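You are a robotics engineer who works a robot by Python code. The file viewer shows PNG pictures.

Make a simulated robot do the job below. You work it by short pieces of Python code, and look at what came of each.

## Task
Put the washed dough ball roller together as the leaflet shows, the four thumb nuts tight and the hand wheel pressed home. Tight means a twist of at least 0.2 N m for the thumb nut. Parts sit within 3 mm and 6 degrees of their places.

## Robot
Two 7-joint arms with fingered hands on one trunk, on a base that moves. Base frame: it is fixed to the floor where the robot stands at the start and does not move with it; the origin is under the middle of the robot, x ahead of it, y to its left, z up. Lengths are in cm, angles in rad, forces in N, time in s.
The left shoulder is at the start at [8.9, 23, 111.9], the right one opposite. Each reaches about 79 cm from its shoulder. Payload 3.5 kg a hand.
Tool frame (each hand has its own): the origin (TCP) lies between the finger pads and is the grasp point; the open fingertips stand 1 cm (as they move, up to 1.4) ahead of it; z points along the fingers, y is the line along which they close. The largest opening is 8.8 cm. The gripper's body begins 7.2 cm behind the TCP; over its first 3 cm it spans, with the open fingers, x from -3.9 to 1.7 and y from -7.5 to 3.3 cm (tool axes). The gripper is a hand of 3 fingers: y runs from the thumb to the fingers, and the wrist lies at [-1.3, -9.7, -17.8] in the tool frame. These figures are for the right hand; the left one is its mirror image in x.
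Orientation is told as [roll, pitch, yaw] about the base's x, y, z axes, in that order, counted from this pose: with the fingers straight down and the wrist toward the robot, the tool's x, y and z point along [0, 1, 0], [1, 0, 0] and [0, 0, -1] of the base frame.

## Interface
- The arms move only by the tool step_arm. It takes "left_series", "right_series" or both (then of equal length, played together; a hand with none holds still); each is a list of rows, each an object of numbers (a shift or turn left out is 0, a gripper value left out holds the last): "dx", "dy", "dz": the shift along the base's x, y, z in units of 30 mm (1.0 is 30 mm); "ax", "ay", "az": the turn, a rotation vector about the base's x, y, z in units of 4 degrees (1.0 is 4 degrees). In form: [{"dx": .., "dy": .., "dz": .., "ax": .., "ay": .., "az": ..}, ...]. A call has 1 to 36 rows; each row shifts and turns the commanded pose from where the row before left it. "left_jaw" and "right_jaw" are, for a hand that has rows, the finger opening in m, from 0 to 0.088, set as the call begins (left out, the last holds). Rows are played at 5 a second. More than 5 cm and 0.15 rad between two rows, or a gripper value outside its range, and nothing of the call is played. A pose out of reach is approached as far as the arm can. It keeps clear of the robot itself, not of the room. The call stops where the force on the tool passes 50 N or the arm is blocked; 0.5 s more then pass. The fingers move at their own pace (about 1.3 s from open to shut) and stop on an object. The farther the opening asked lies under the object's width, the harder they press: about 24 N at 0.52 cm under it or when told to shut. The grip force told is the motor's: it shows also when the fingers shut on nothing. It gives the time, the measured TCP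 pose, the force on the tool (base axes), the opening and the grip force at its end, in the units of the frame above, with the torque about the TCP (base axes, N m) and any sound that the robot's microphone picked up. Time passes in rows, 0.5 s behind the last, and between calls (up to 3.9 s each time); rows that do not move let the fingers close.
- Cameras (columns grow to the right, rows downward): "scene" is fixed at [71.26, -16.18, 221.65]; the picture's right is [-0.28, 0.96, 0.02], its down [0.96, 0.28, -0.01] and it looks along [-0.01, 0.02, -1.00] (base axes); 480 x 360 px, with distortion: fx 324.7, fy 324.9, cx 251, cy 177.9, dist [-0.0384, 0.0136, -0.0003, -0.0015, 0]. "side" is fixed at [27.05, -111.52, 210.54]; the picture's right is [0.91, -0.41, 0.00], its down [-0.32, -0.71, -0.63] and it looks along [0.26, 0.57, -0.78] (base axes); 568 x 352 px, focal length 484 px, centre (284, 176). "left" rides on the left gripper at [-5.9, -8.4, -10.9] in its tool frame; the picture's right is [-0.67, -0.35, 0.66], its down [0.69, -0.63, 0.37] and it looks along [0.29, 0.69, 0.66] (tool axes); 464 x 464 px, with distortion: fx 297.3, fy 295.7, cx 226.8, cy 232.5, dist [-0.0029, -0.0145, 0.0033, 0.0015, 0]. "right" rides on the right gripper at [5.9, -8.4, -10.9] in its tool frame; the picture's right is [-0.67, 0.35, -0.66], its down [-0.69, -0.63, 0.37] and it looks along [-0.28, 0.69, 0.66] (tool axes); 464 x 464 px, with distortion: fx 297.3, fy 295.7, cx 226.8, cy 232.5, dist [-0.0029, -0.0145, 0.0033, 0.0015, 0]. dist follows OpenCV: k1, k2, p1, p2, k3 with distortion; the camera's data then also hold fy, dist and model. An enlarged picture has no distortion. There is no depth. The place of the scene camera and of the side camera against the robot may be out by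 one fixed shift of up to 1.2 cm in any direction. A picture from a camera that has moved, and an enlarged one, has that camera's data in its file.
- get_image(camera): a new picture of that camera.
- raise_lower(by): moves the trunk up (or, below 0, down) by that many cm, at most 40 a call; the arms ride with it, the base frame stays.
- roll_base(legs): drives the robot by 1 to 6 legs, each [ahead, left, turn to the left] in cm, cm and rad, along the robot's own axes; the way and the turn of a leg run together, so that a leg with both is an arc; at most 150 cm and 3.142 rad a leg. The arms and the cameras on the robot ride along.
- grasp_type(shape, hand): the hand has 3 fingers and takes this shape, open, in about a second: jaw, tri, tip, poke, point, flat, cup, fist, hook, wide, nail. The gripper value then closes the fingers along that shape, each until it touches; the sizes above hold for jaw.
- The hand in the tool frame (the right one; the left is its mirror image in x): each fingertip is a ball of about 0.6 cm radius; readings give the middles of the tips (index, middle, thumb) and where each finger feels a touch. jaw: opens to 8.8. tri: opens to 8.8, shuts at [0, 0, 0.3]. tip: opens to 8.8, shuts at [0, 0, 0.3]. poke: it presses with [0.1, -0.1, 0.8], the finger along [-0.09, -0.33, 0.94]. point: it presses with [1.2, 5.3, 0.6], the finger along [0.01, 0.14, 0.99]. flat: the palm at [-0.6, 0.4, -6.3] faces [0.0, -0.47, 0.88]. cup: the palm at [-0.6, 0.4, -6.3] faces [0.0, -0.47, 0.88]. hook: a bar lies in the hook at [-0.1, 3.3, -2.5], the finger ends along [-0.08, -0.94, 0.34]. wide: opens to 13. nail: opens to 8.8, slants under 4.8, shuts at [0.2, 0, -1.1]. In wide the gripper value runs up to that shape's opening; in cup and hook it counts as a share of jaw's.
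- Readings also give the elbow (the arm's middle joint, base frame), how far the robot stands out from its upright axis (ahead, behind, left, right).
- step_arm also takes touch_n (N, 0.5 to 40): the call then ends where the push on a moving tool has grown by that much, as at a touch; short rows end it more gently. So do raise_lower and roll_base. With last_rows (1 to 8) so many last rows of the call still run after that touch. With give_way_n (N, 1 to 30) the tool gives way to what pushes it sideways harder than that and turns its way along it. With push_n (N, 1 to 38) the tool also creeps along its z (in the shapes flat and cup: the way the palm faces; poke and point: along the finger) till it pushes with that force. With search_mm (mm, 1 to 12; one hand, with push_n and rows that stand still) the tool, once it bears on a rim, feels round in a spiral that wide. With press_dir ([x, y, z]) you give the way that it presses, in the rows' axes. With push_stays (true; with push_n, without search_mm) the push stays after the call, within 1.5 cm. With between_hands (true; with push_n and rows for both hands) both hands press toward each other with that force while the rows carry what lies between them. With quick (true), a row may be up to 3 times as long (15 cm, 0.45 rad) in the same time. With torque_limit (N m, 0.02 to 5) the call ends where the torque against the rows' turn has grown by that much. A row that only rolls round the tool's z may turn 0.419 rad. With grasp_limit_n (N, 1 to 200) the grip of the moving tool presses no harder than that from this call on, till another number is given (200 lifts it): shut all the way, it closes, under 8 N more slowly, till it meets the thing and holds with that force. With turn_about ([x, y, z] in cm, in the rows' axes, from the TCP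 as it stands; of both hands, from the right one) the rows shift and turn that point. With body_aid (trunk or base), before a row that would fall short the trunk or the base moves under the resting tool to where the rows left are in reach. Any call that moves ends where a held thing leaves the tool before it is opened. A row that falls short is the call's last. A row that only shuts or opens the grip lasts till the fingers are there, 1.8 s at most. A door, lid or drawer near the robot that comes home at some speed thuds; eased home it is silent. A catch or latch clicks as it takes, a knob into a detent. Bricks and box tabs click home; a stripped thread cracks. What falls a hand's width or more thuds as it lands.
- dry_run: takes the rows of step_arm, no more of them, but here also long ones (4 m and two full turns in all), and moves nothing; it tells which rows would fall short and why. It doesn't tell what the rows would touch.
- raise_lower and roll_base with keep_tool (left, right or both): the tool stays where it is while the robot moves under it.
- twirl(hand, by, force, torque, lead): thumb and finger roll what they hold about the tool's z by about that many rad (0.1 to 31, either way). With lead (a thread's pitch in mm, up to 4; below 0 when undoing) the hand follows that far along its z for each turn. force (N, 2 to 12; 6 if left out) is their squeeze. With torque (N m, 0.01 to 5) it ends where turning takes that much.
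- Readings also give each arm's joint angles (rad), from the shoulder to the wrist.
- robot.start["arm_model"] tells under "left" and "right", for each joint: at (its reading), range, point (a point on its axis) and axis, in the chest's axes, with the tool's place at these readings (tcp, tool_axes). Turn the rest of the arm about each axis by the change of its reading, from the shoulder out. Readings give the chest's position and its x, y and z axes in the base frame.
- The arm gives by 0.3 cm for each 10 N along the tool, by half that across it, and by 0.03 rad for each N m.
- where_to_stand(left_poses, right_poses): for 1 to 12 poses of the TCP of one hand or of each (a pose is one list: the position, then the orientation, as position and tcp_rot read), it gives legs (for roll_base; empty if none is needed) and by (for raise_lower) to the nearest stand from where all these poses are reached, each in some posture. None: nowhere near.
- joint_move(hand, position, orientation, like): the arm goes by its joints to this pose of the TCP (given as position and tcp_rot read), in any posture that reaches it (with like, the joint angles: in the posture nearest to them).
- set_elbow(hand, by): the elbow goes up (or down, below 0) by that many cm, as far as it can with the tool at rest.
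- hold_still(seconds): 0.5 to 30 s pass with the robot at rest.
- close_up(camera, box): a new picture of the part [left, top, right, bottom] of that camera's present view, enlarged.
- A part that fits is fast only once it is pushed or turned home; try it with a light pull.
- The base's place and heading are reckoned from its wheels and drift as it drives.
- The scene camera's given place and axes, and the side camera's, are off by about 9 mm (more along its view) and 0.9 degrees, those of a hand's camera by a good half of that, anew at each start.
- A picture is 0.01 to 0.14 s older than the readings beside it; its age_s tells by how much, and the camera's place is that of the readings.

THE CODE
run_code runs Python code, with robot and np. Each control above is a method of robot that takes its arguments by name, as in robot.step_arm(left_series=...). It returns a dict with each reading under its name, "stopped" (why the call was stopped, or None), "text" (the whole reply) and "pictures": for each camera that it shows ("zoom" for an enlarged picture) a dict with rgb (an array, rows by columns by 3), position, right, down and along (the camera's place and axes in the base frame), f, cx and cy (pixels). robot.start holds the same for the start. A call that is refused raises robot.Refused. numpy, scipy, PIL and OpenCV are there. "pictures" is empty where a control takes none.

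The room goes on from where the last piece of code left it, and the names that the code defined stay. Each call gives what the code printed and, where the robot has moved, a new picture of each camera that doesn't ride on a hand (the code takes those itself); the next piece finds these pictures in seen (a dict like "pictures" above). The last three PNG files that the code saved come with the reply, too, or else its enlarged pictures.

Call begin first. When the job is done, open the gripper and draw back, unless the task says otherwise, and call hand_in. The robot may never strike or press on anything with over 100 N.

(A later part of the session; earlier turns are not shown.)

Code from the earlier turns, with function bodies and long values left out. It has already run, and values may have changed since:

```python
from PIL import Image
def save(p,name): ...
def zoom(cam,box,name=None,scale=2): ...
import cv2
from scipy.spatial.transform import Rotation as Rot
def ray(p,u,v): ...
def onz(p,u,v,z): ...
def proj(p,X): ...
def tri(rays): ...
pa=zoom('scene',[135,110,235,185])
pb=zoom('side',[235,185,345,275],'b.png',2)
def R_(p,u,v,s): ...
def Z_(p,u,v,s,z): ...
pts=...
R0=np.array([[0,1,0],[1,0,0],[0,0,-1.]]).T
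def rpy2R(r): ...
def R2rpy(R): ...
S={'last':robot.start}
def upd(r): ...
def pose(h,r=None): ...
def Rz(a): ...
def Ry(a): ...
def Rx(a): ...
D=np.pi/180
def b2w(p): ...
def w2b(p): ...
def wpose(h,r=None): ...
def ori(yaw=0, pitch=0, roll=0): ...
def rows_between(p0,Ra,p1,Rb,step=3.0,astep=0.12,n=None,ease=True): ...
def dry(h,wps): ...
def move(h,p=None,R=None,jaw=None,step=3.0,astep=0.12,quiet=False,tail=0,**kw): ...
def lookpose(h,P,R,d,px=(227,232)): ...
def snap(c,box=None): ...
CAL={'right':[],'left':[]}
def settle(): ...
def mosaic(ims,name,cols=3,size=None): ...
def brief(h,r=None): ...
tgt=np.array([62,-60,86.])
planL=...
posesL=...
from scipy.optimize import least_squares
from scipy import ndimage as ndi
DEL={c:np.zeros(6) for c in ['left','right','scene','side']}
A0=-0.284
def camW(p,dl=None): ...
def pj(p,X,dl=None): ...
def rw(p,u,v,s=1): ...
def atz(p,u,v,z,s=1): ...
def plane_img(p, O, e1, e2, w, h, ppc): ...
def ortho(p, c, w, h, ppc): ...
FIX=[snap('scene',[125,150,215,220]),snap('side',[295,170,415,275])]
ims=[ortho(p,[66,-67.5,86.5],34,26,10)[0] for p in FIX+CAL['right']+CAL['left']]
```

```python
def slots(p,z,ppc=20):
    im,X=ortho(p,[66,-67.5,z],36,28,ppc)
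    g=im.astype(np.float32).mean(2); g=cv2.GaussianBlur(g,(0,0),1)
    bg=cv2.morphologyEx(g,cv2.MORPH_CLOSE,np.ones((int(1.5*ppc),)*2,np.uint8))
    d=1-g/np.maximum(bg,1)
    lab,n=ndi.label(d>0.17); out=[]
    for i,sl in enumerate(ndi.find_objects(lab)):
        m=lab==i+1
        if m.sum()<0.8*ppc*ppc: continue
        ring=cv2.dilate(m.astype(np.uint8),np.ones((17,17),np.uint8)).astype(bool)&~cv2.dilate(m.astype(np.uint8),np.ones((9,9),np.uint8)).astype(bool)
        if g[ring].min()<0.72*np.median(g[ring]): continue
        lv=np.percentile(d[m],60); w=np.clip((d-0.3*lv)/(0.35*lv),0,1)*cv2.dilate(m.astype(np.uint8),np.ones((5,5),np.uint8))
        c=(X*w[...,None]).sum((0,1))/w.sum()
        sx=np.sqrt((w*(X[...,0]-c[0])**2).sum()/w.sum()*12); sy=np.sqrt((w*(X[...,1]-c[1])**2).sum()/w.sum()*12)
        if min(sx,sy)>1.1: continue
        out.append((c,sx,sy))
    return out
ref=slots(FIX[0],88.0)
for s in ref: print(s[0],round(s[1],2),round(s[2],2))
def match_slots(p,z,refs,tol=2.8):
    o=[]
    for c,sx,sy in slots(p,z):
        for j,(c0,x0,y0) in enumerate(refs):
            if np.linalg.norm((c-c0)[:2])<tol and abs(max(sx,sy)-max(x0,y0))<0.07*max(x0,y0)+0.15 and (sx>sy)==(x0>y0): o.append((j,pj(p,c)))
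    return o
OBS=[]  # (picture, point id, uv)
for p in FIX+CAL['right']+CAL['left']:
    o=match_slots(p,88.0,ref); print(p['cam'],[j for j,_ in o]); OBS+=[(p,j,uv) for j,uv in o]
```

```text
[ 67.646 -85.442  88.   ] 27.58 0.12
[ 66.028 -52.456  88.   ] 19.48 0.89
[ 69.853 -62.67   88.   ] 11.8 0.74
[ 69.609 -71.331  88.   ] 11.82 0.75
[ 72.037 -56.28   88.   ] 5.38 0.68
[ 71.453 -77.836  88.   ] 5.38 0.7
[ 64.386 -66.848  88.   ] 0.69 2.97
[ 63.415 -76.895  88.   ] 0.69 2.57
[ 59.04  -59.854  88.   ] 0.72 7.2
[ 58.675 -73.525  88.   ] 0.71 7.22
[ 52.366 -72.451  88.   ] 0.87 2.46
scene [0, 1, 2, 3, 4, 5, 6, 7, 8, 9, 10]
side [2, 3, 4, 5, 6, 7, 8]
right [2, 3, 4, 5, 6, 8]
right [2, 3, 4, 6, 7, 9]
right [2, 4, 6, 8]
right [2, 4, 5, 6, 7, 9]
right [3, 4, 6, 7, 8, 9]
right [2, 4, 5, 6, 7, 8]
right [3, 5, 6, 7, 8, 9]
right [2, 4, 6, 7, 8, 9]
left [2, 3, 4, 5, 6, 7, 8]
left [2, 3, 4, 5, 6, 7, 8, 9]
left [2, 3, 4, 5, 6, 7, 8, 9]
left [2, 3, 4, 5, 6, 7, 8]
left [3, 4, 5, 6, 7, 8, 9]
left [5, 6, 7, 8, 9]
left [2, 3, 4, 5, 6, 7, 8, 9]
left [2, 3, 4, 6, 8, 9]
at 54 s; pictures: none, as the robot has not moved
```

```python
OBS=[o for o in OBS if 2<=o[1]<=9]
PT={j:ref[j][0].copy() for j in range(2,10)}
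CN=['left','right','scene','side']
def bundle(OBS,PT,sig={'left':.3,'right':.3,'scene':.5,'side':.5},loss='soft_l1'):
    ids=sorted({o[1] for o in OBS},key=str); ix={j:k for k,j in enumerate(ids)}
    groups={}
    for p,j,uv in OBS: groups.setdefault(id(p),[p,[],[]]); groups[id(p)][1].append(ix[j]); groups[id(p)][2].append(uv)
    G=[(p,np.array(a),np.array(b)) for p,a,b in groups.values()]
    pri=np.concatenate([[.006]*3+[.4]*3]*2+[[.012]*3+[1.]*3]*2)
    def res(x):
        P=x[24:].reshape(-1,3); out=[x[:24]/pri]
        for p,a,b in G:
            k=CN.index(p['cam']); out.append(((pj(p,P[a],x[6*k:6*k+6])-b)/sig[p['cam']]).ravel())
        return np.concatenate(out)
    x0=np.concatenate([DEL[c] for c in CN]+[PT[j] for j in ids])
    s=least_squares(res,x0,loss=loss,x_scale='jac')
    for k,c in enumerate(CN): DEL[c]=s.x[6*k:6*k+6].copy()
    for j in ids: PT[j]=s.x[24:].reshape(-1,3)[ix[j]].copy()
    C=np.linalg.pinv(s.jac.T@s.jac); sd=np.sqrt(np.diag(C))
    for k,c in enumerate(CN): print(c,np.round(DEL[c][:3]/D,2),np.round(DEL[c][3:],2),'sd',np.round(sd[6*k:6*k+3]/D,2),np.round(sd[6*k+3:6*k+6],2))
    for p,a,b in G:
        e=pj(p,s.x[24:].reshape(-1,3)[a])-b; print(p['cam'],len(a),'mean',np.round(e.mean(0),2),'rms',np.round(np.sqrt((e**2).mean()),2),end=' | ')
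    print()
bundle(OBS,PT)
for j in PT: print(j,PT[j])
```

```text
left [0.24 0.12 0.38] [-0.58 -0.05 -0.18] sd [0.09 0.1  0.08] [0.08 0.06 0.06]
right [-0.14  0.26 -0.2 ] [-0.28  0.71 -0.59] sd [0.09 0.13 0.09] [0.08 0.06 0.06]
scene [ 0.59 -0.35 -0.4 ] [-0.29 -0.46 -0.17] sd [0.39 0.35 0.13] [0.78 0.93 0.44]
side [-0.23  0.36 -0.37] [ 0.99  0.02 -0.93] sd [0.26 0.34 0.19] [0.9  0.7  0.39]
scene 8 mean [-0. -0.] rms 0.08 | side 7 mean [-0. -0.] rms 0.09 | right 6 mean [0.28 0.08] rms 0.25 | right 6 mean [0.19 0.12] rms 0.23 | right 4 mean [-0.64  0.08] rms 0.49 | right 6 mean [-0.7 -0.1] rms 0.53 | right 6 mean [ 0.07 -0.34] rms 0.29 | right 6 mean [-0.19  0.05] rms 0.17 | right 6 mean [ 0.12 -0.15] rms 0.18 | right 6 mean [0.25 0.21] rms 0.26 | left 7 mean [ 0.06 -0.44] rms 0.38 | left 8 mean [-0.28 -0.04] rms 0.26 | left 8 mean [-0.86  0.29] rms 0.67 | left 7 mean [-0.    0.13] rms 0.18 | left 7 mean [ 0.12 -0.02] rms 0.18 | left 5 mean [0.36 0.34] rms 0.39 | left 8 mean [-0.07 -0.22] rms 0.29 | left 6 mean [ 1.28 -0.07] rms 0.94 | 
2 [ 68.205 -63.687  88.549]
3 [ 68.051 -72.345  88.535]
4 [ 70.352 -57.296  88.539]
5 [ 69.939 -78.829  88.581]
6 [ 62.795 -67.919  88.558]
7 [ 61.891 -77.968  88.572]
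8 [ 57.402 -60.969  88.557]
9 [ 57.133 -74.649  88.577]
at 54 s; pictures: none, as the robot has not moved
```

```python
L1s=snap('side',[318,55,472,218]); L1c=snap('scene',[115,215,255,290]); L2s=snap('side',[200,0,320,118]); L2c=snap('scene',[290,205,430,280])
mosaic([L1s['rgb'],L1c['rgb'],L2s['rgb'],L2c['rgb']],'a.png',cols=2)
```

```text
at 54 s; pictures: a.png
```

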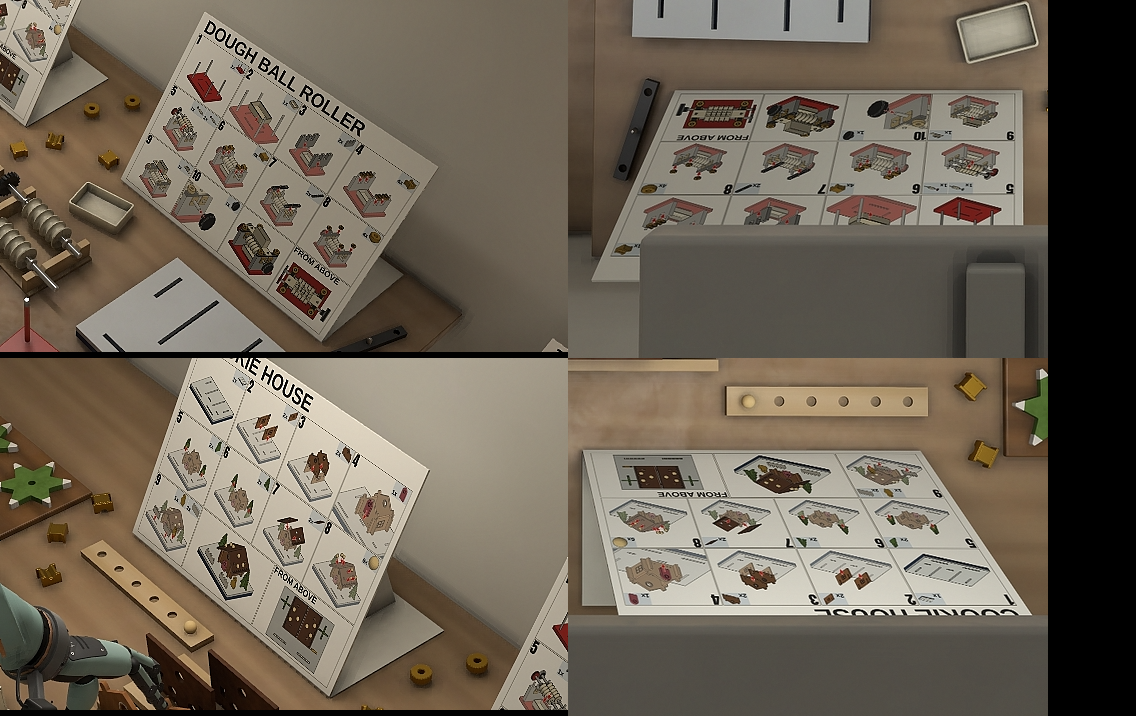

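```python
def T2(*obs): return tri([rw(*o) for o in obs])
a=T2((L1s,121,177),(L1c,1022-568,90)); b=T2((L1s,321,340),(L1c,675-568,90)); c=T2((L1s,438,166),(L1c,592-568,281)); print(a,b,c)
def mkplane(a,b,c):
    e1=(b-a)/np.linalg.norm(b-a); e2=(b-c); e2-=e1*(e2@e1); h=np.linalg.norm(e2); e2/=h
    return dict(O=(a+b)/2-e2*h/2,e1=e1,e2=e2,w=np.linalg.norm(b-a),h=h)
PL1=mkplane(a[0],b[0],c[0]); print(PL1)
a=T2((L2s,133,534-358),(L2c,921-568,451-358)); b=T2((L2s,330,696-358),(L2c,583-568,450-358)); print(a,b)
PL2=mkplane(a[0],b[0],b[0]-PL1['e2']*PL1['h']); print(PL2)
def pim(p,PL,ppc=12): return plane_img(p,PL['O'],PL['e1'],PL['e2'],PL['w'],PL['h'],ppc)
mosaic([pim(p,PL1)[0] for p in [L1s,L1c,CAL['right'][1],CAL['left'][0]]]+[pim(p,PL2)[0] for p in [L2s,L2c]],'a.png',cols=2)
```

```text
(array([ 81.352, -35.457,  86.932]), [0.07621178529209939, 0.07621178529208629]) (array([ 81.525, -77.54 ,  86.893]), [0.030237299591798408, 0.030237299591839538]) (array([ 96.707, -77.39 , 112.699]), [9.416943632566649e-05, 9.416943634101505e-05])
{'O': array([ 89.03 , -56.479,  99.816]), 'e1': array([ 0.004, -1.   , -0.001]), 'e2': array([-0.507, -0.001, -0.862]), 'w': np.float64(42.08402294730489), 'h': np.float64(29.940324718945874)}
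(array([77.442, 26.643, 85.707]), [0.16568228304478658, 0.16568228304481664]) (array([ 77.441, -15.836,  86.324]), [0.11631707989287447, 0.11631707989285879])
{'O': array([85.032,  5.591, 98.916]), 'e1': array([-0.   , -1.   ,  0.015]), 'e2': array([-0.507, -0.013, -0.862]), 'w': np.float64(42.48294761754546), 'h': np.float64(29.938439180402447)}
at 54 s; pictures: a.png
```

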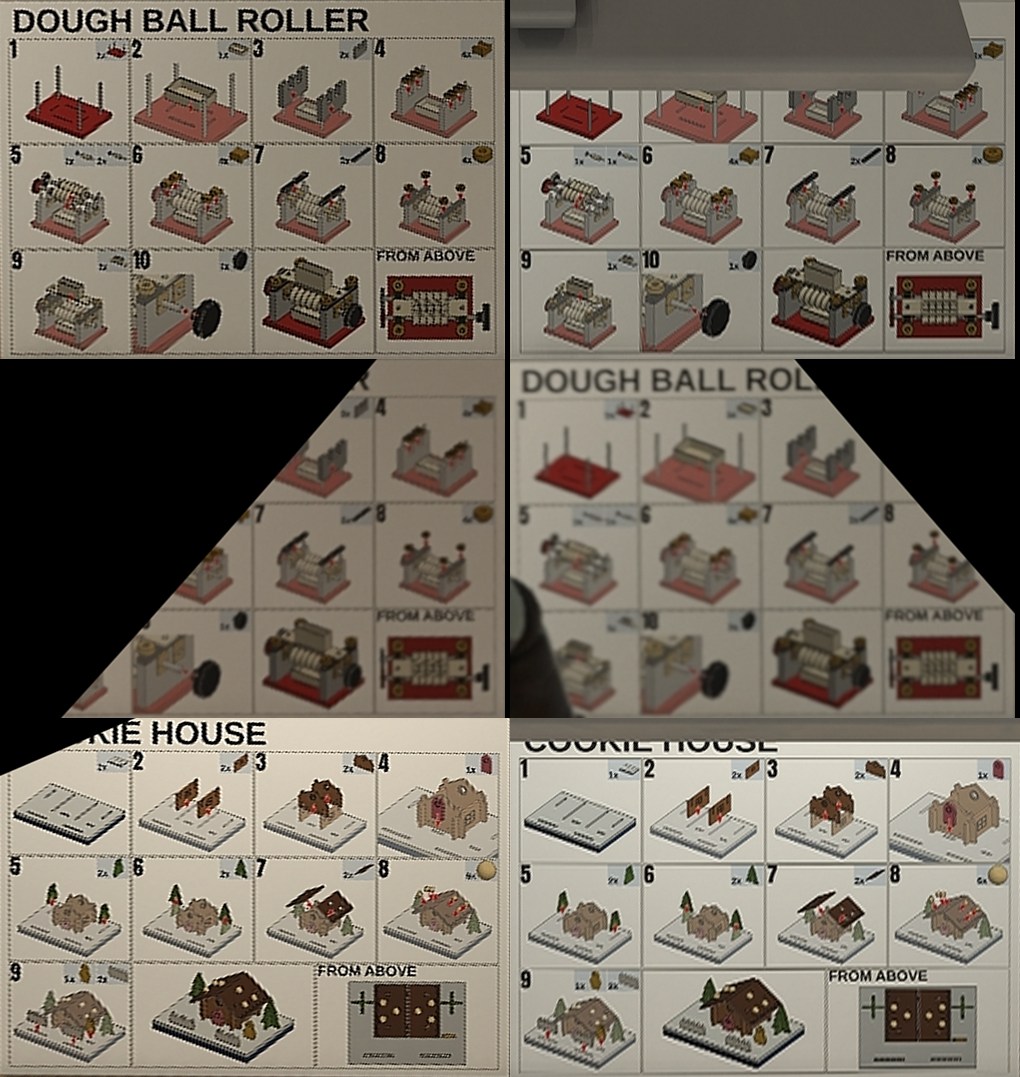

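```python
def gray(im,s=1.5):
    return cv2.GaussianBlur(im.astype(np.float32).mean(2),(0,0),s)
def ncc(T,I):
    m=cv2.matchTemplate(I,T,cv2.TM_CCOEFF_NORMED); y,x=np.unravel_index(np.argmax(m),m.shape); v=m[y,x]
    if not(0<y<m.shape[0]-1 and 0<x<m.shape[1]-1): return None
    dx=0.5*(m[y,x-1]-m[y,x+1])/(m[y,x-1]-2*v+m[y,x+1]); dy=0.5*(m[y-1,x]-m[y+1,x])/(m[y-1,x]-2*v+m[y+1,x])
    return x+dx-(m.shape[1]-1)/2,y+dy-(m.shape[0]-1)/2,v
def front(p,X):
    o,Rm=camW(p); c=(np.array(X)-o)@Rm; return c[2]>0 and np.hypot(c[0],c[1])/c[2]<1.15
def inside(p,X,m=3):
    if not all(front(p,x) for x in np.reshape(X,(-1,3))): return False
    uv=pj(p,X); H,Wd=p['rgb'].shape[:2]; return (uv[...,0]>m).all() and (uv[...,0]<Wd-m).all() and (uv[...,1]>m).all() and (uv[...,1]<H-m).all()
PATCH={}
def addpatch(name,ref,O,e1,e2,size=6.5,ppc=12):
    im,X=plane_img(ref,O,e1,e2,size,size,ppc)
    if inside(ref,X[[0,0,-1,-1],[0,-1,0,-1]]): PATCH[name]=dict(T=gray(im,2),e1=e1,e2=e2,size=size,ppc=ppc); PT[name]=np.array(O,float); return True
def findpatch(p,name,rng=1.5,thr=0.88):
    q=PATCH[name]; O=PT[name]; s=q['size']/2
    if not inside(p,np.array([O+i*s*q['e1']+j*s*q['e2'] for i in(-1,1) for j in(-1,1)])): return None
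    im,X=plane_img(p,O,q['e1'],q['e2'],q['size']+2*rng,q['size']+2*rng,q['ppc'])
    m=ncc(q['T'],gray(im,1.5))
    if m is None or m[2]<thr: return None
    return pj(p,O+m[0]/q['ppc']*q['e1']+m[1]/q['ppc']*q['e2'])
for nm,PL,rf in [('A',PL1,L1s),('B',PL2,L2s)]:
    for i,a in enumerate([-15.3,-5.1,5.1,15.3]):
        for j,b in enumerate([-7,2,10.5]):
            addpatch(f'{nm}{i}{j}',rf,PL['O']+a*PL['e1']+b*PL['e2'],PL['e1'],PL['e2'])
OB2=[]
for p in [L1s,L1c,L2s,L2c]+CAL['right']+CAL['left']:
    o=[(p,n,findpatch(p,n)) for n in PATCH]; o=[x for x in o if x[2] is not None]; print(p['cam'],[x[1] for x in o]); OB2+=o
from collections import Counter
cnt=Counter(o[1] for o in OB2); OB2=[o for o in OB2 if cnt[o[1]]>1]
bundle(OBS+OB2,PT,sig={'left':.4,'right':.4,'scene':.2,'side':.2})
for j in PT: print(j,PT[j])
```

```text
side ['A00', 'A01', 'A02', 'A10', 'A11', 'A12', 'A20', 'A21', 'A22', 'A30', 'A31', 'A32', 'B31']
scene ['A01', 'A02', 'A11', 'A12', 'A21', 'A22', 'A31', 'A32']
side ['B00', 'B01', 'B02', 'B10', 'B11', 'B12', 'B20', 'B21', 'B22', 'B30', 'B31', 'B32']
scene ['B00', 'B01', 'B02', 'B10', 'B11', 'B12', 'B20', 'B21', 'B22', 'B30', 'B31', 'B32']
right ['A22', 'A32']
right ['A12', 'A21', 'A22', 'A30', 'A31', 'A32']
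right ['A22', 'A31', 'A32']
right ['A10', 'A11', 'A12', 'A20', 'A21', 'A22']
right ['A00', 'A01', 'A02', 'A10', 'A12', 'B32']
right ['A21', 'B12', 'B21', 'B22', 'B31', 'B32']
right ['B00', 'B01', 'B02', 'B10', 'B11', 'B12', 'B20', 'B21', 'B22', 'B30', 'B31', 'B32']
right ['A12']
left ['A00', 'A01', 'A10', 'A11', 'A12', 'A21', 'A22', 'A32']
left ['A10', 'A20', 'A21', 'A22', 'A30', 'A31', 'A32']
left ['A21', 'A22', 'A31', 'A32']
left ['A30', 'A31', 'A32']
left ['A02']
left []
left ['A22', 'A32']
left ['A11', 'A12', 'A21', 'A22', 'B12', 'B22', 'B32']
left [ 0.19 -0.03  0.51] [-0.5  -0.07 -0.28] sd [0.06 0.08 0.07] [0.07 0.05 0.06]
right [-0.06  0.15 -0.15] [-0.25  0.76 -0.52] sd [0.06 0.06 0.06] [0.05 0.05 0.06]
scene [ 0.92 -0.29 -0.33] [-0.4   0.33 -0.31] sd [0.1  0.08 0.07] [0.19 0.24 0.22]
side [-0.28  0.15 -0.21] [ 1.52 -0.15 -1.1 ] sd [0.09 0.08 0.08] [0.22 0.26 0.25]
scene 8 mean [-0.02  0.  ] rms 0.05 | side 7 mean [-0.01 -0.02] rms 0.05 | right 8 mean [0.45 0.18] rms 0.37 | right 12 mean [0.28 0.16] rms 0.29 | right 7 mean [-0.76  0.04] rms 0.58 | right 12 mean [-0.4  -0.26] rms 0.43 | right 12 mean [-0.01 -0.19] rms 0.21 | right 12 mean [-0.2   0.32] rms 0.37 | right 18 mean [ 0.09 -0.14] rms 0.16 | right 7 mean [0.33 0.18] rms 0.31 | left 15 mean [ 0.2  -0.49] rms 0.44 | left 15 mean [-0.24 -0.08] rms 0.23 | left 12 mean [-0.82  0.27] rms 0.66 | left 10 mean [-0.05  0.24] rms 0.23 | left 8 mean [ 0.3  -0.09] rms 0.33 | left 5 mean [0.62 0.43] rms 0.54 | left 10 mean [-0.11 -0.04] rms 0.22 | left 13 mean [0.7  0.04] rms 0.63 | side 13 mean [0.02 0.03] rms 0.05 | scene 8 mean [ 0.04 -0.01] rms 0.06 | side 12 mean [-0.01 -0.01] rms 0.04 | scene 12 mean [-0.  0.] rms 0.02 | 
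2 [ 68.211 -63.69   88.518]
3 [ 68.028 -72.351  88.523]
4 [ 70.354 -57.289  88.514]
5 [ 69.907 -78.833  88.553]
6 [ 62.779 -67.917  88.539]
7 [ 61.866 -77.974  88.55 ]
8 [ 57.39  -60.961  88.533]
9 [ 57.109 -74.646  88.567]
A00 [ 92.609 -41.171 105.808]
A01 [ 88.032 -41.161  98.014]
A02 [ 83.746 -41.097  90.605]
A10 [ 92.629 -51.395 105.794]
A11 [ 88.063 -51.382  98.014]
A12 [ 83.774 -51.33   90.602]
A20 [ 92.639 -61.636 105.782]
A21 [ 88.092 -61.606  97.986]
A22 [ 83.8   -61.564  90.587]
A30 [ 92.647 -71.85  105.769]
A31 [ 88.12  -71.818  97.961]
A32 [ 83.844 -71.769  90.551]
B00 [ 88.205  20.352 105.337]
B01 [83.688 20.348 97.56 ]
B02 [79.413 20.336 90.199]
B10 [ 88.249  10.248 105.416]
B11 [83.741 10.261 97.613]
B12 [79.449 10.219 90.255]
B20 [ 88.316   0.171 105.462]
B21 [83.773  0.135 97.703]
B22 [79.499  0.091 90.343]
B30 [ 88.365  -9.944 105.535]
B31 [83.825 -9.974 97.767]
B32 [ 79.536 -10.003  90.363]
at 54 s; pictures: none, as the robot has not moved
```

```python
from PIL import ImageDraw
for p,c in [(pa,'scene'),(pb,'side')]: p['cam']=c
for k,(a,b) in pts.items():
    X,e=T2((pa,*a,2.4),(pb,*b,2)); print(k,X,round(e[0],2))
def snapat(c,X,half):
    # enlarged picture about the world point X, taking in about +-half cm
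    p0=FULL[c] if c in FULL else snap(c)
    uv=pj(p0,X); o,Rm=camW(p0); d=((np.array(X)-o)@Rm)[2]; H,Wd=p0['rgb'].shape[:2]
    r=max(half/d*p0['f'],min(H,Wd)/12); rx=r*Wd/min(H,Wd); ry=r*H/min(H,Wd)
    rx=min(rx,Wd/2-1); ry=min(ry,H/2-1)
    u=np.clip(uv[0],rx,Wd-rx); v=np.clip(uv[1],ry,H-ry)
    return snap(c,[u-rx,v-ry,u+rx,v+ry])
FULL={'scene':snap('scene'),'side':snap('side')}
def gridimg(im,c,w,h,ppc,step=1):
    I=Image.fromarray(im).convert('RGB'); d=ImageDraw.Draw(I,'RGBA')
    for y in np.arange(np.ceil((c[1]-w/2)/step)*step,c[1]+w/2,step):
        u=(c[1]+w/2-y)*ppc-.5; d.line([(u,0),(u,I.height)],fill=(0,255,255,55)); d.text((u+2,1),f'{y:g}',fill=(0,255,255,255))
    for x in np.arange(np.ceil((c[0]-h/2)/step)*step,c[0]+h/2,step):
        v=(c[0]+h/2-x)*ppc-.5; d.line([(0,v),(I.width,v)],fill=(0,255,255,55)); d.text((1,v+1),f'{x:g}',fill=(0,255,255,255))
    return I
def og(p,c,w,h,ppc,step=1,gain=1):
    im=ortho(p,c,w,h,ppc)[0]
    if gain!=1: im=np.clip(im.astype(float)*gain,0,255).astype(np.uint8)
    return gridimg(im,c,w,h,ppc,step)
def up(p,s=2,gain=1):
    im=p['rgb'] if gain==1 else np.clip(p['rgb'].astype(float)*gain,0,255).astype(np.uint8)
    im=Image.fromarray(im); return im.resize((int(im.width*s),int(im.height*s)),Image.LANCZOS)
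t1=snapat('scene',[74.3,-38,88],6); t2=snapat('side',[74.3,-38,88],6)
mosaic([up(t1,1.5),up(t2,1.5)],'a.png',cols=2)
r1=snapat('scene',[61,-35,90],9); r2=snapat('side',[61,-35,90],10)
up(r1,2.4).save('b.png'); up(r2,2).save('c.png')
```

```text
s_nearR [ 40.547 -64.952  97.203] 0.0
s_farR [ 50.137 -64.091  97.183] 0.02
s_nearL [ 39.318 -51.281  97.191] 0.0
s_farL [ 48.945 -50.427  97.141] 0.04
c_nearR [ 38.869 -67.138  87.446] 0.04
c_farR [ 52.109 -65.996  87.31 ] 0.02
c_nearL [ 37.307 -49.353  87.179] 0.06
f_nearR [ 40.535 -64.951  87.365] 0.02
f_farR [ 50.15  -64.111  87.321] 0.04
f_nearL [ 39.321 -51.319  87.343] 0.01
f_farL [ 48.928 -50.458  87.341] 0.03
at 54 s; pictures: a.png, b.png, c.png
```

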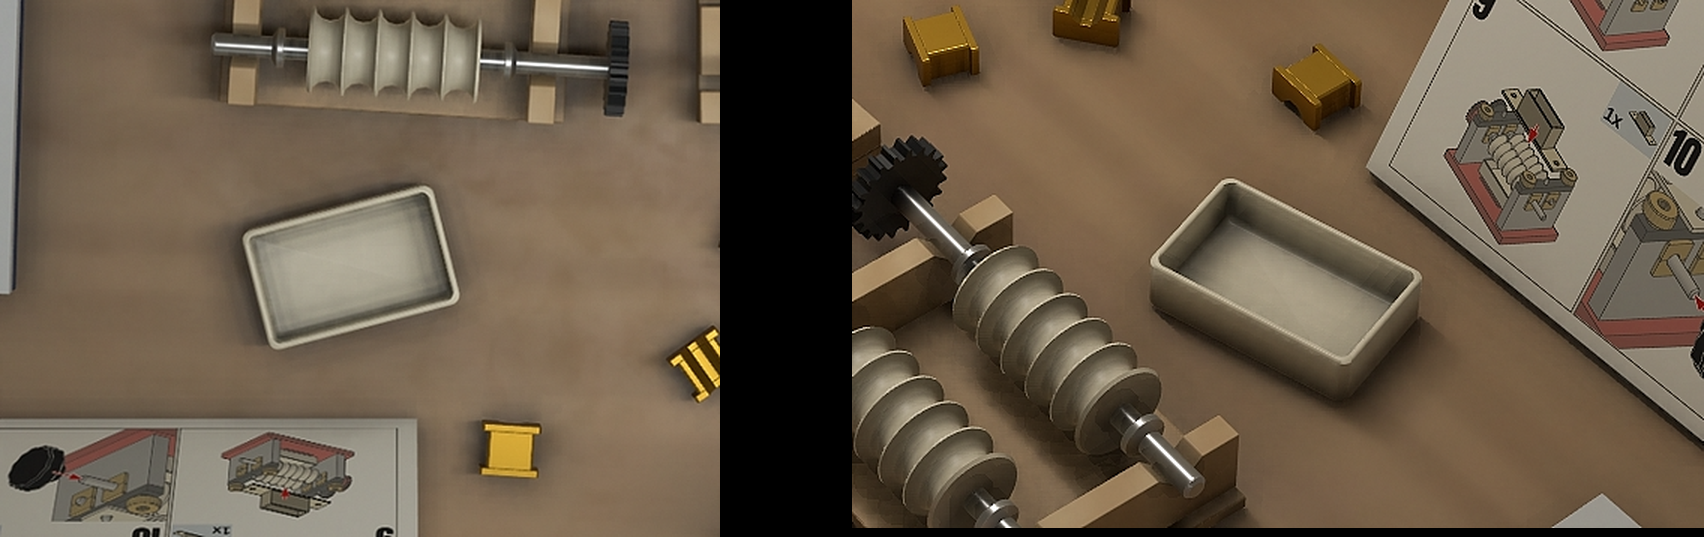

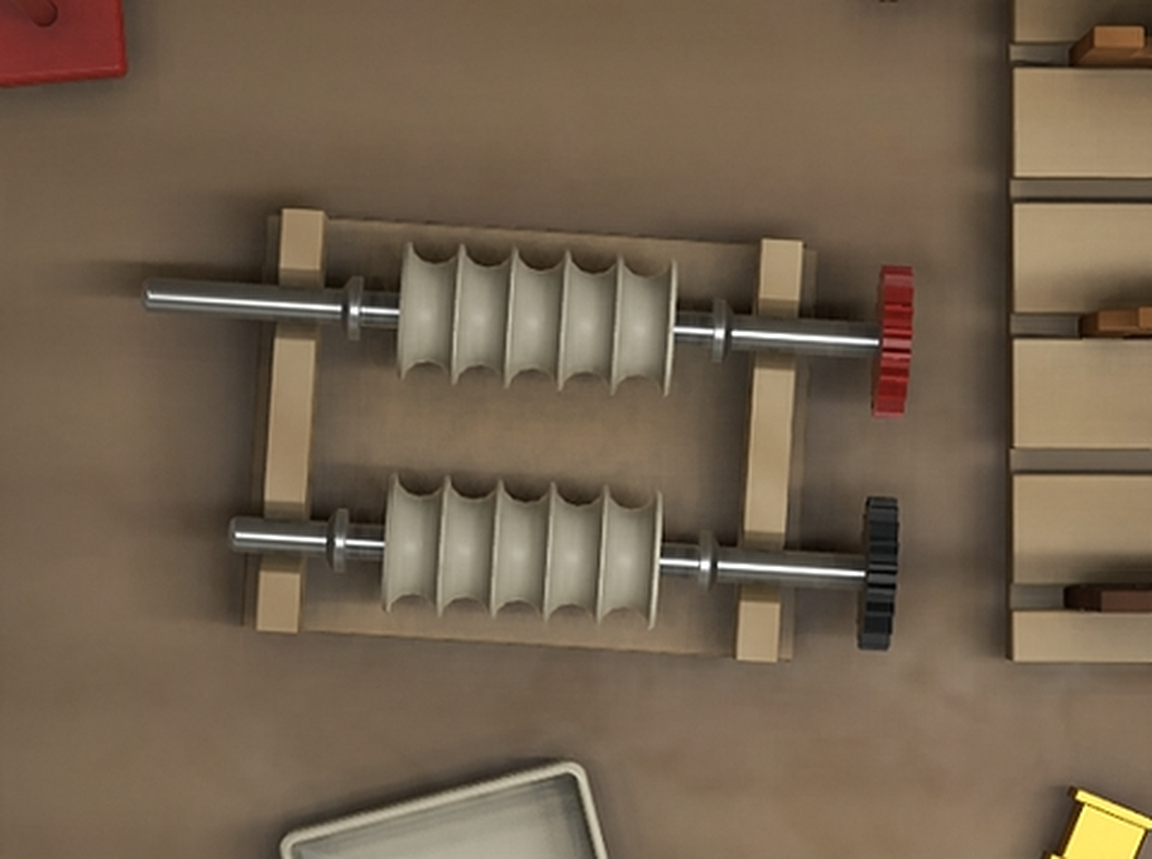

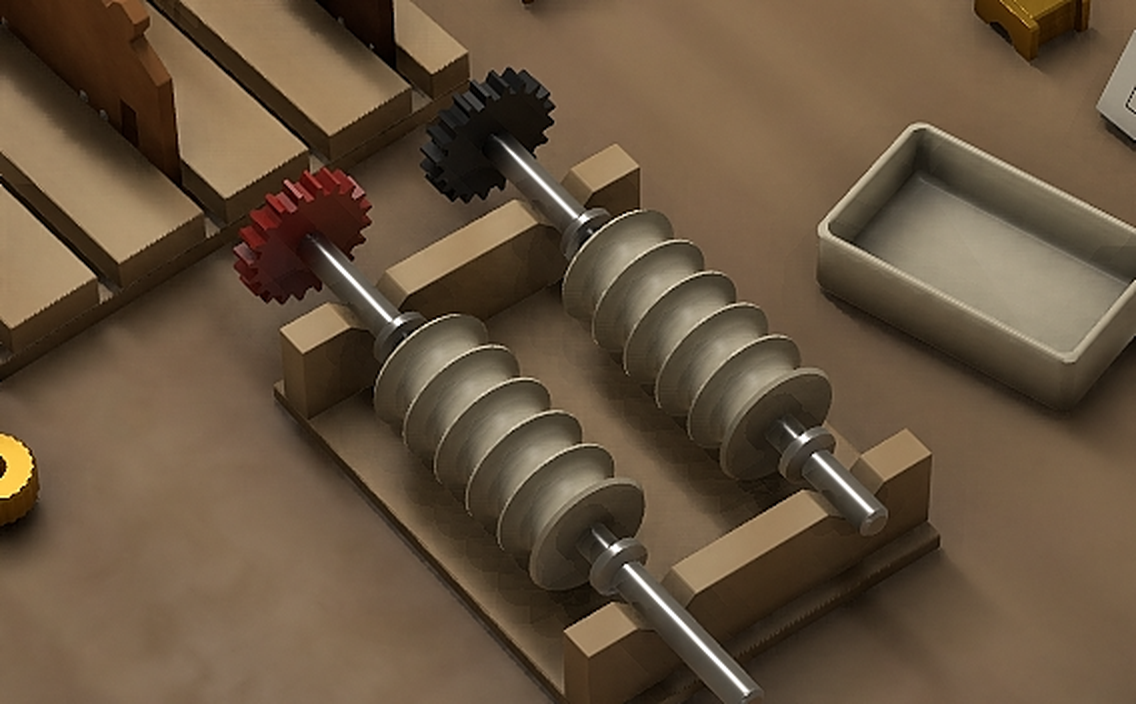

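```python
for a,b in [((429,185),(1150-852,258)),((460,298),(1230-852,178)),((273,348),(1422-852,275)),((245,232),(1347-852,367))]:
    print(T2((t1,*a,1.5),(t2,*b,1.5)))
print('black shaft end',T2((r1,230,534,2.4),(r2,875,520,2)))
print('red gear inner',T2((r1,880,341,2.4),(r2,313,249,2)))
print('blk gear inner',T2((r1,865,573,2.4),(r2,498,149,2)))
b1=snapat('scene',[44.7,-57.7,87.3],9)
og(b1,[44.7,-57.7,87.55],22,17,50).save('a.png')
mosaic([og(t1,[74.3,-38.3,88.9],12,9,50),og(t2,[74.3,-38.3,88.9],12,9,50)],'b.png',cols=2)
og(r1,[61,-35,89.5],24,15,45).save('c.png')
```

```text
(array([ 70.452, -34.897,  88.492]), [0.06028185821428878, 0.060281858214298156])
(array([ 75.71, -33.49,  88.12]), [0.13523739230205334, 0.13523739230205759])
(array([ 77.959, -42.005,  88.169]), [0.03877791064445806, 0.03877791064447932])
(array([ 72.712, -43.384,  88.007]), [0.11249335342734877, 0.11249335342730886])
black shaft end (array([ 63.953, -44.828,  89.348]), [0.017325127257750587, 0.01732512725774988])
red gear inner (array([ 58.396, -26.354,  88.896]), [0.07443294497139498, 0.07443294497139491])
blk gear inner (array([ 65.036, -26.749,  88.852]), [0.06593550808440504, 0.0659355080844038])
at 54 s; pictures: a.png, b.png, c.png
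```

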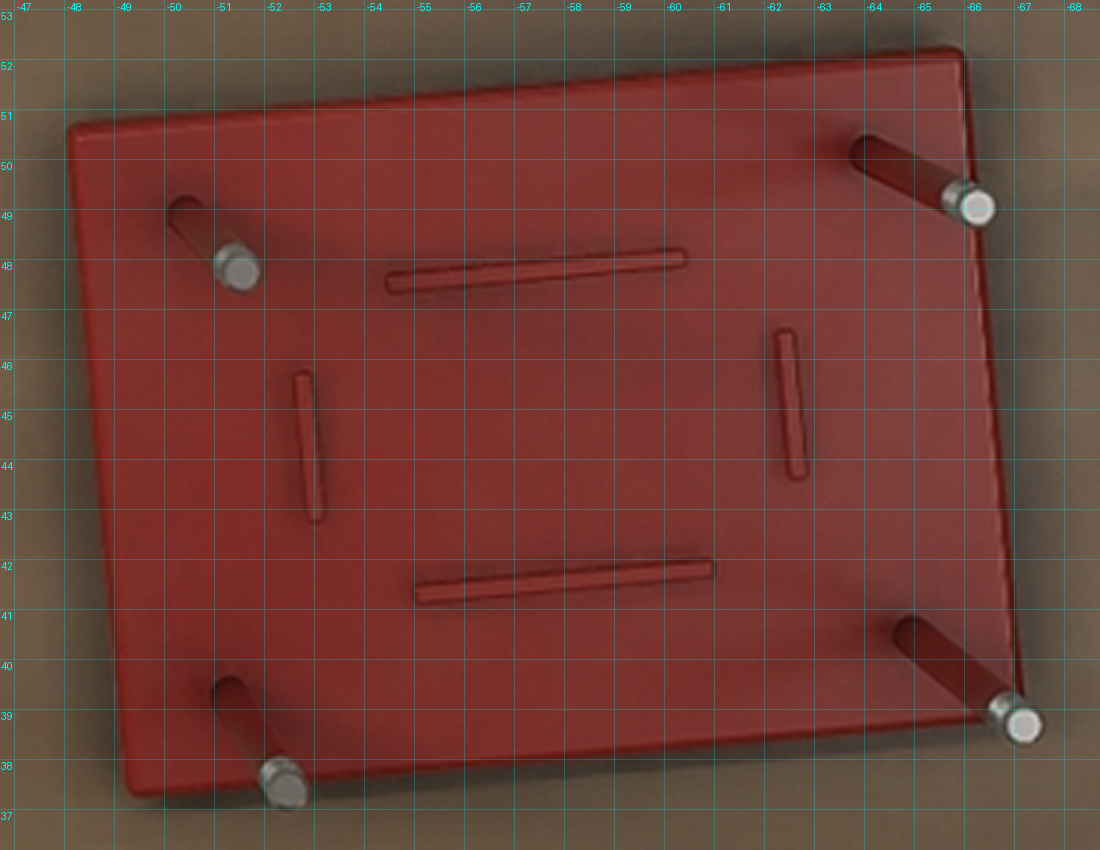

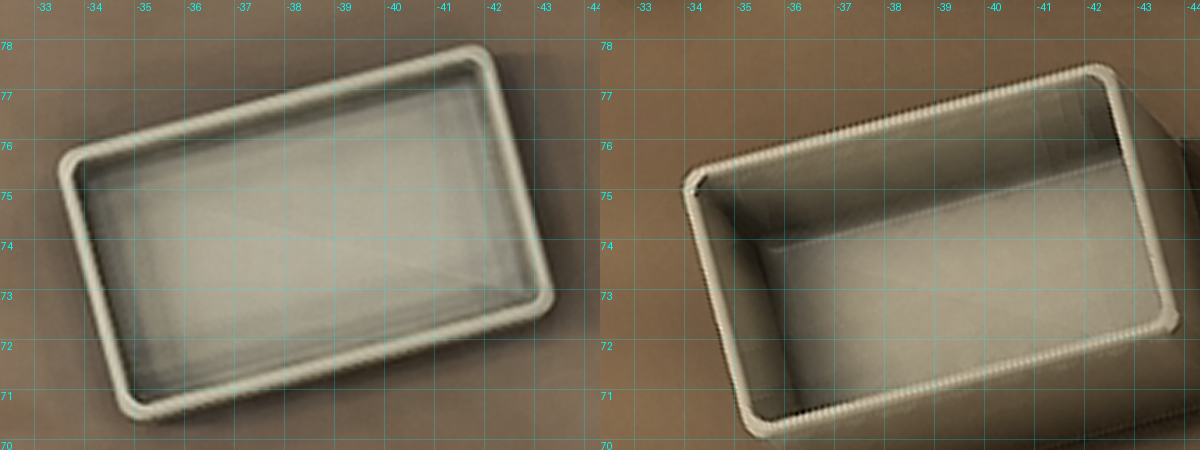

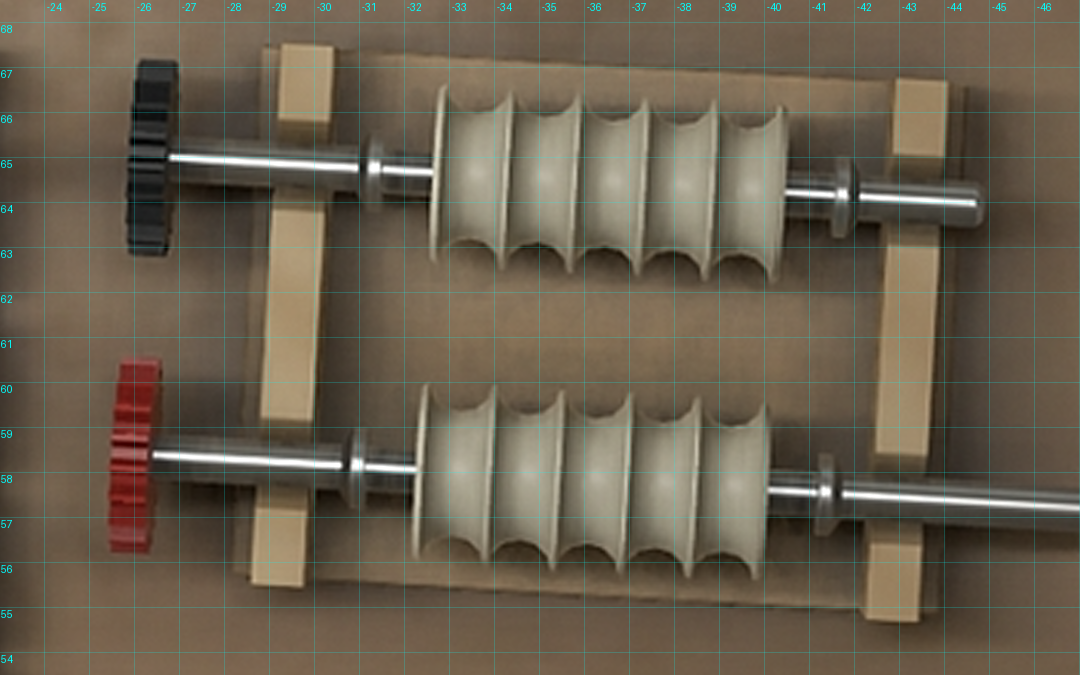

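```python
import pickle
def store(): pickle.dump(dict(DEL=DEL,PT=PT,PATCH=PATCH,a=S['a'],t=S['t']),open('state.pkl','wb'))
store()
ZT=85.95
BASE=dict(c=np.array([44.74,-57.69,87.34]),yaw=5.1)
def bp(x,y,z=0): return BASE['c']+Rz(BASE['yaw']*D)@np.array([x,y,z],float)
Rh=ori(0,-45,0)
for roll in (90,-90):
    Rr=Rx(roll*D)@ori(0,0,0)
    print(roll,Rr[:,2],dry('right',[([48,-70,118],ori(0)),([50,-65,118],Rr)]))
print(dry('right',[([50,-60,110],ori(15)),([74.2,-38.45,87.3],ori(15))]))
print(dry('left',[([50,-40,110],ori(15)),([74.2,-38.45,87.3],ori(15))]))
```

```text
90 [ 0.  1. -0.] every row is in reach
right fingertips at the last pose, as now bent (base frame): [[71.0, -46.7, 118.4], [71.0, -46.6, 117.0], [61.5, -49.7, 118.0]]
-90 [ 0. -1. -0.] every row is in reach
right fingertips at the last pose, as now bent (base frame): [[71.1, -47.2, 117.5], [71.2, -47.2, 118.9], [61.5, -49.8, 117.9]]
right hand would fall short: row 4 (row 4: the arm is stretched; short by 2.6 cm and 0.0 rad; the last pose is in reach with the trunk moved by -5.0 cm; with body_aid the robot looks for a place from which the rows are in reach)
right fingertips at the last pose, as now bent (base frame): [[86.1, -13.1, 87.0], [86.9, -14.3, 86.9], [77.8, -18.7, 87.2]]
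every row is in reach
left fingertips at the last pose, as now bent (base frame): [[86.3, -13.9, 86.9], [85.7, -12.7, 86.8], [77.6, -18.7, 87.0]]
at 54 s; pictures: scene, side
```

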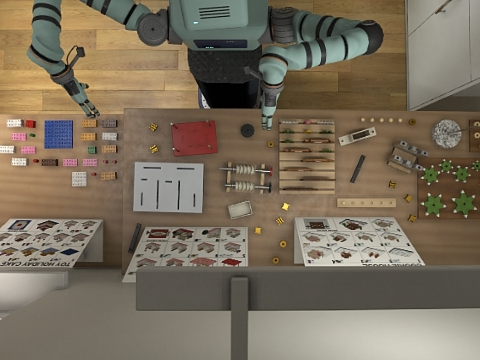

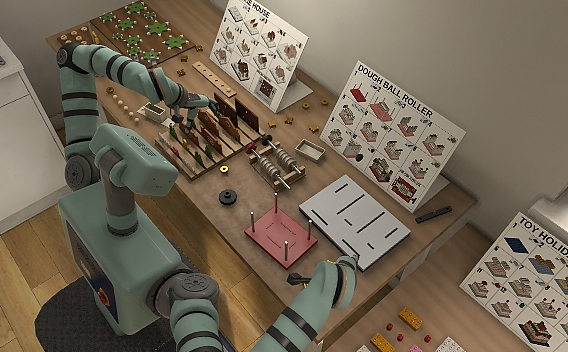

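```python
move('right',[48,-72,118],ori(0),quiet=True); move('right',[50,-65,118],Rx(90*D)@R0); 
def profile(h):
    settle(); p,R=wpose(h); z=snapat('scene',p-R[:,2]*5-R[:,1]*1,10)
    im,_=plane_img(z,p-R[:,2]*4.5,R[:,1],R[:,2],16,13,30)
    I=Image.fromarray(np.clip(im*1.4,0,255).astype(np.uint8)); d=ImageDraw.Draw(I,'RGBA')
    for y in range(-7,8): u=(y+8)*30; d.line([(u,0),(u,390)],fill=(0,255,255,120 if y==0 else 45)); d.text((u+2,1),str(y),fill='cyan')
    for zz in range(-10,2): v=(zz+11)*30; d.line([(0,v),(480,v)],fill=(0,255,255,120 if zz==0 else 45)); d.text((1,v+1),str(zz),fill='cyan')
    print(S['last'][h+'_shape'],S['last'][h+'_gripper_width'],S['last'][h+'_fingertips']); return I
def jaw(h,w,n=1,**kw):
    r=upd(robot.step_arm(**{h+'_series':[{'dx':0}]*n,h+'_jaw':w/100},**kw)); return r
PR=[]
for sh,ws in [('jaw',[7.7,4,1.6]),('tri',[2.4]),('tip',[2.4]),('nail',[2.4])]:
    upd(robot.grasp_type(shape=sh,hand='right'))
    for w in ws: jaw('right',w); PR.append(profile('right'))
upd(robot.grasp_type(shape='jaw',hand='right'))
mosaic(PR,'a.png')
```

```text
right p [ 50.31 -65.11 117.99] rpy [89.9  0.1 -0.3] F [ 0.2 -0.1  0.3] T [ 0.01 -0.02  0.  ] w 8.81 g 0.1 elb [ 22. -95.  99.] | stop: None
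jaw 7.6 [[0.51, 4.36, 0.32], [-0.88, 4.51, 0.37], [0.06, -4.51, 0.23]]
jaw 3.99 [[0.45, 2.6, 0.35], [-0.91, 2.6, 0.3], [-0.05, -2.67, 0.23]]
jaw 1.64 [[0.55, 1.37, 0.35], [-0.88, 1.37, 0.3], [0.03, -1.42, 0.29]]
tri 2.26 [[0.78, 1.71, 0.26], [-0.71, 1.83, 0.39], [0.06, -1.92, 0.33]]
tip 2.42 [[-0.02, 1.82, 0.19], [-0.86, -0.27, -3.91], [-0.02, -1.83, 0.24]]
nail 2.45 [[0.17, 1.8, -0.97], [-0.77, -0.37, -4.04], [0.06, -1.82, -1.17]]
at 76 s; pictures: scene, side, a.png
```

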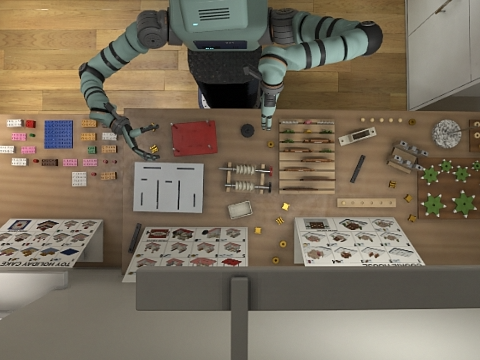

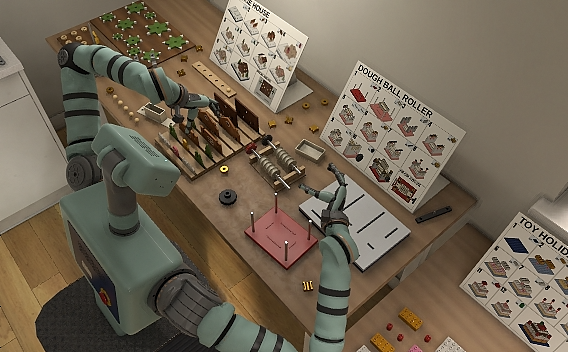

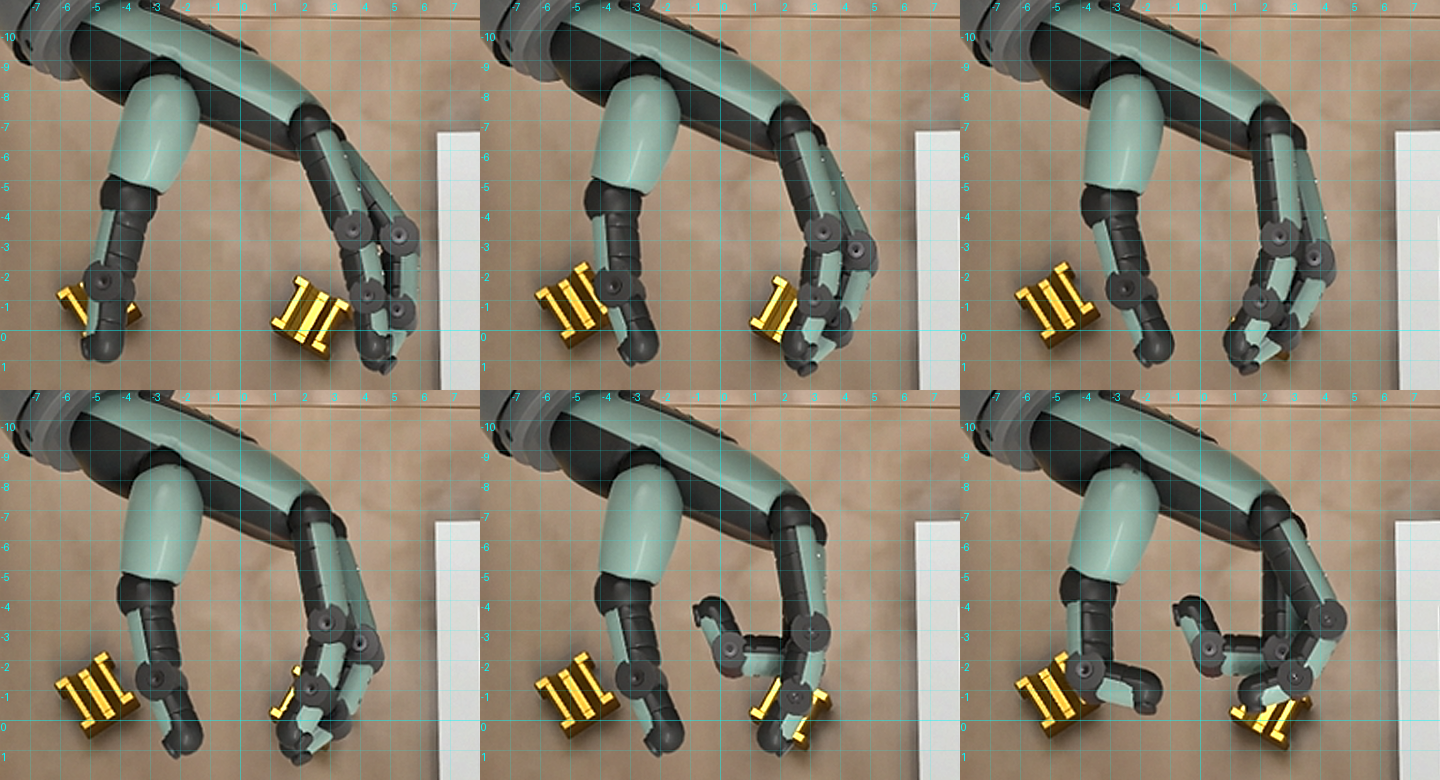

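```python
move('right',[45,-75,118],ori(0),quiet=True); move('right',[34,-88,116],ori(10))
def fine(h,p,R,tol=0.05,n=3):
    for i in range(n):
        settle(); q,Q=wpose(h)
        if np.linalg.norm(q-p)<tol and np.linalg.norm(Rot.from_matrix(R@Q.T).as_rotvec())<0.004: break
        move(h,p,R,quiet=True)
    else: settle()
    brief(h)
def overlay(p,polys,s=2,gain=1,col=(0,255,0,200)):
    I=up(p,s,gain); d=ImageDraw.Draw(I,'RGBA')
    for P in polys:
        P=np.atleast_2d(P); uv=(pj(p,P)+.5)*s-.5
        if len(P)==1: u,v=uv[0]; d.line([(u-5,v),(u+5,v)],fill=col); d.line([(u,v-5),(u,v+5)],fill=col)
        else: d.line([tuple(x) for x in uv],fill=col)
    return I
def rect(c,yaw,lx,ly):
    return np.array([np.array(c)+Rz(yaw*D)@np.array([a*lx/2,b*ly/2,0]) for a,b in[(1,1),(1,-1),(-1,-1),(-1,1),(1,1)]])
def circ(c,r,e1=(1,0,0),e2=(0,1,0)):
    t=np.linspace(0,2*np.pi,33); return np.array(c)+r*(np.cos(t)[:,None]*np.array(e1)+np.sin(t)[:,None]*np.array(e2))
TR=np.array([74.2,-38.45,88.25])
move('left',[60,-38,104],ori(15),jaw=7.4,quiet=True); move('left',[74.2,-38.45,94],ori(15),quiet=True); fine('left',np.array([74.2,-38.45,94]),ori(15))
p=snapat('left',TR,7)
overlay(p,[rect(TR,15,5.5,9.0)]).save('a.png')
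```

```text
right p [ 34.08 -87.94 115.95] rpy [ 0.3 -0.1 10.5] F [-0.1 -0.4  0.1] T [-0.02  0.04  0.02] w 8.26 g 0.1 elb [ -1. -95. 121.] | stop: None
left p [ 74.36 -38.39  94.14] rpy [-0.1 -0.1 15. ] F [-0.1  0.6 -0.2] T [ 0.01 -0.01 -0.01] w 7.29 g 0.0 elb [ 40. -24. 114.] | stop: None
at 89 s; pictures: scene, side, a.png
```

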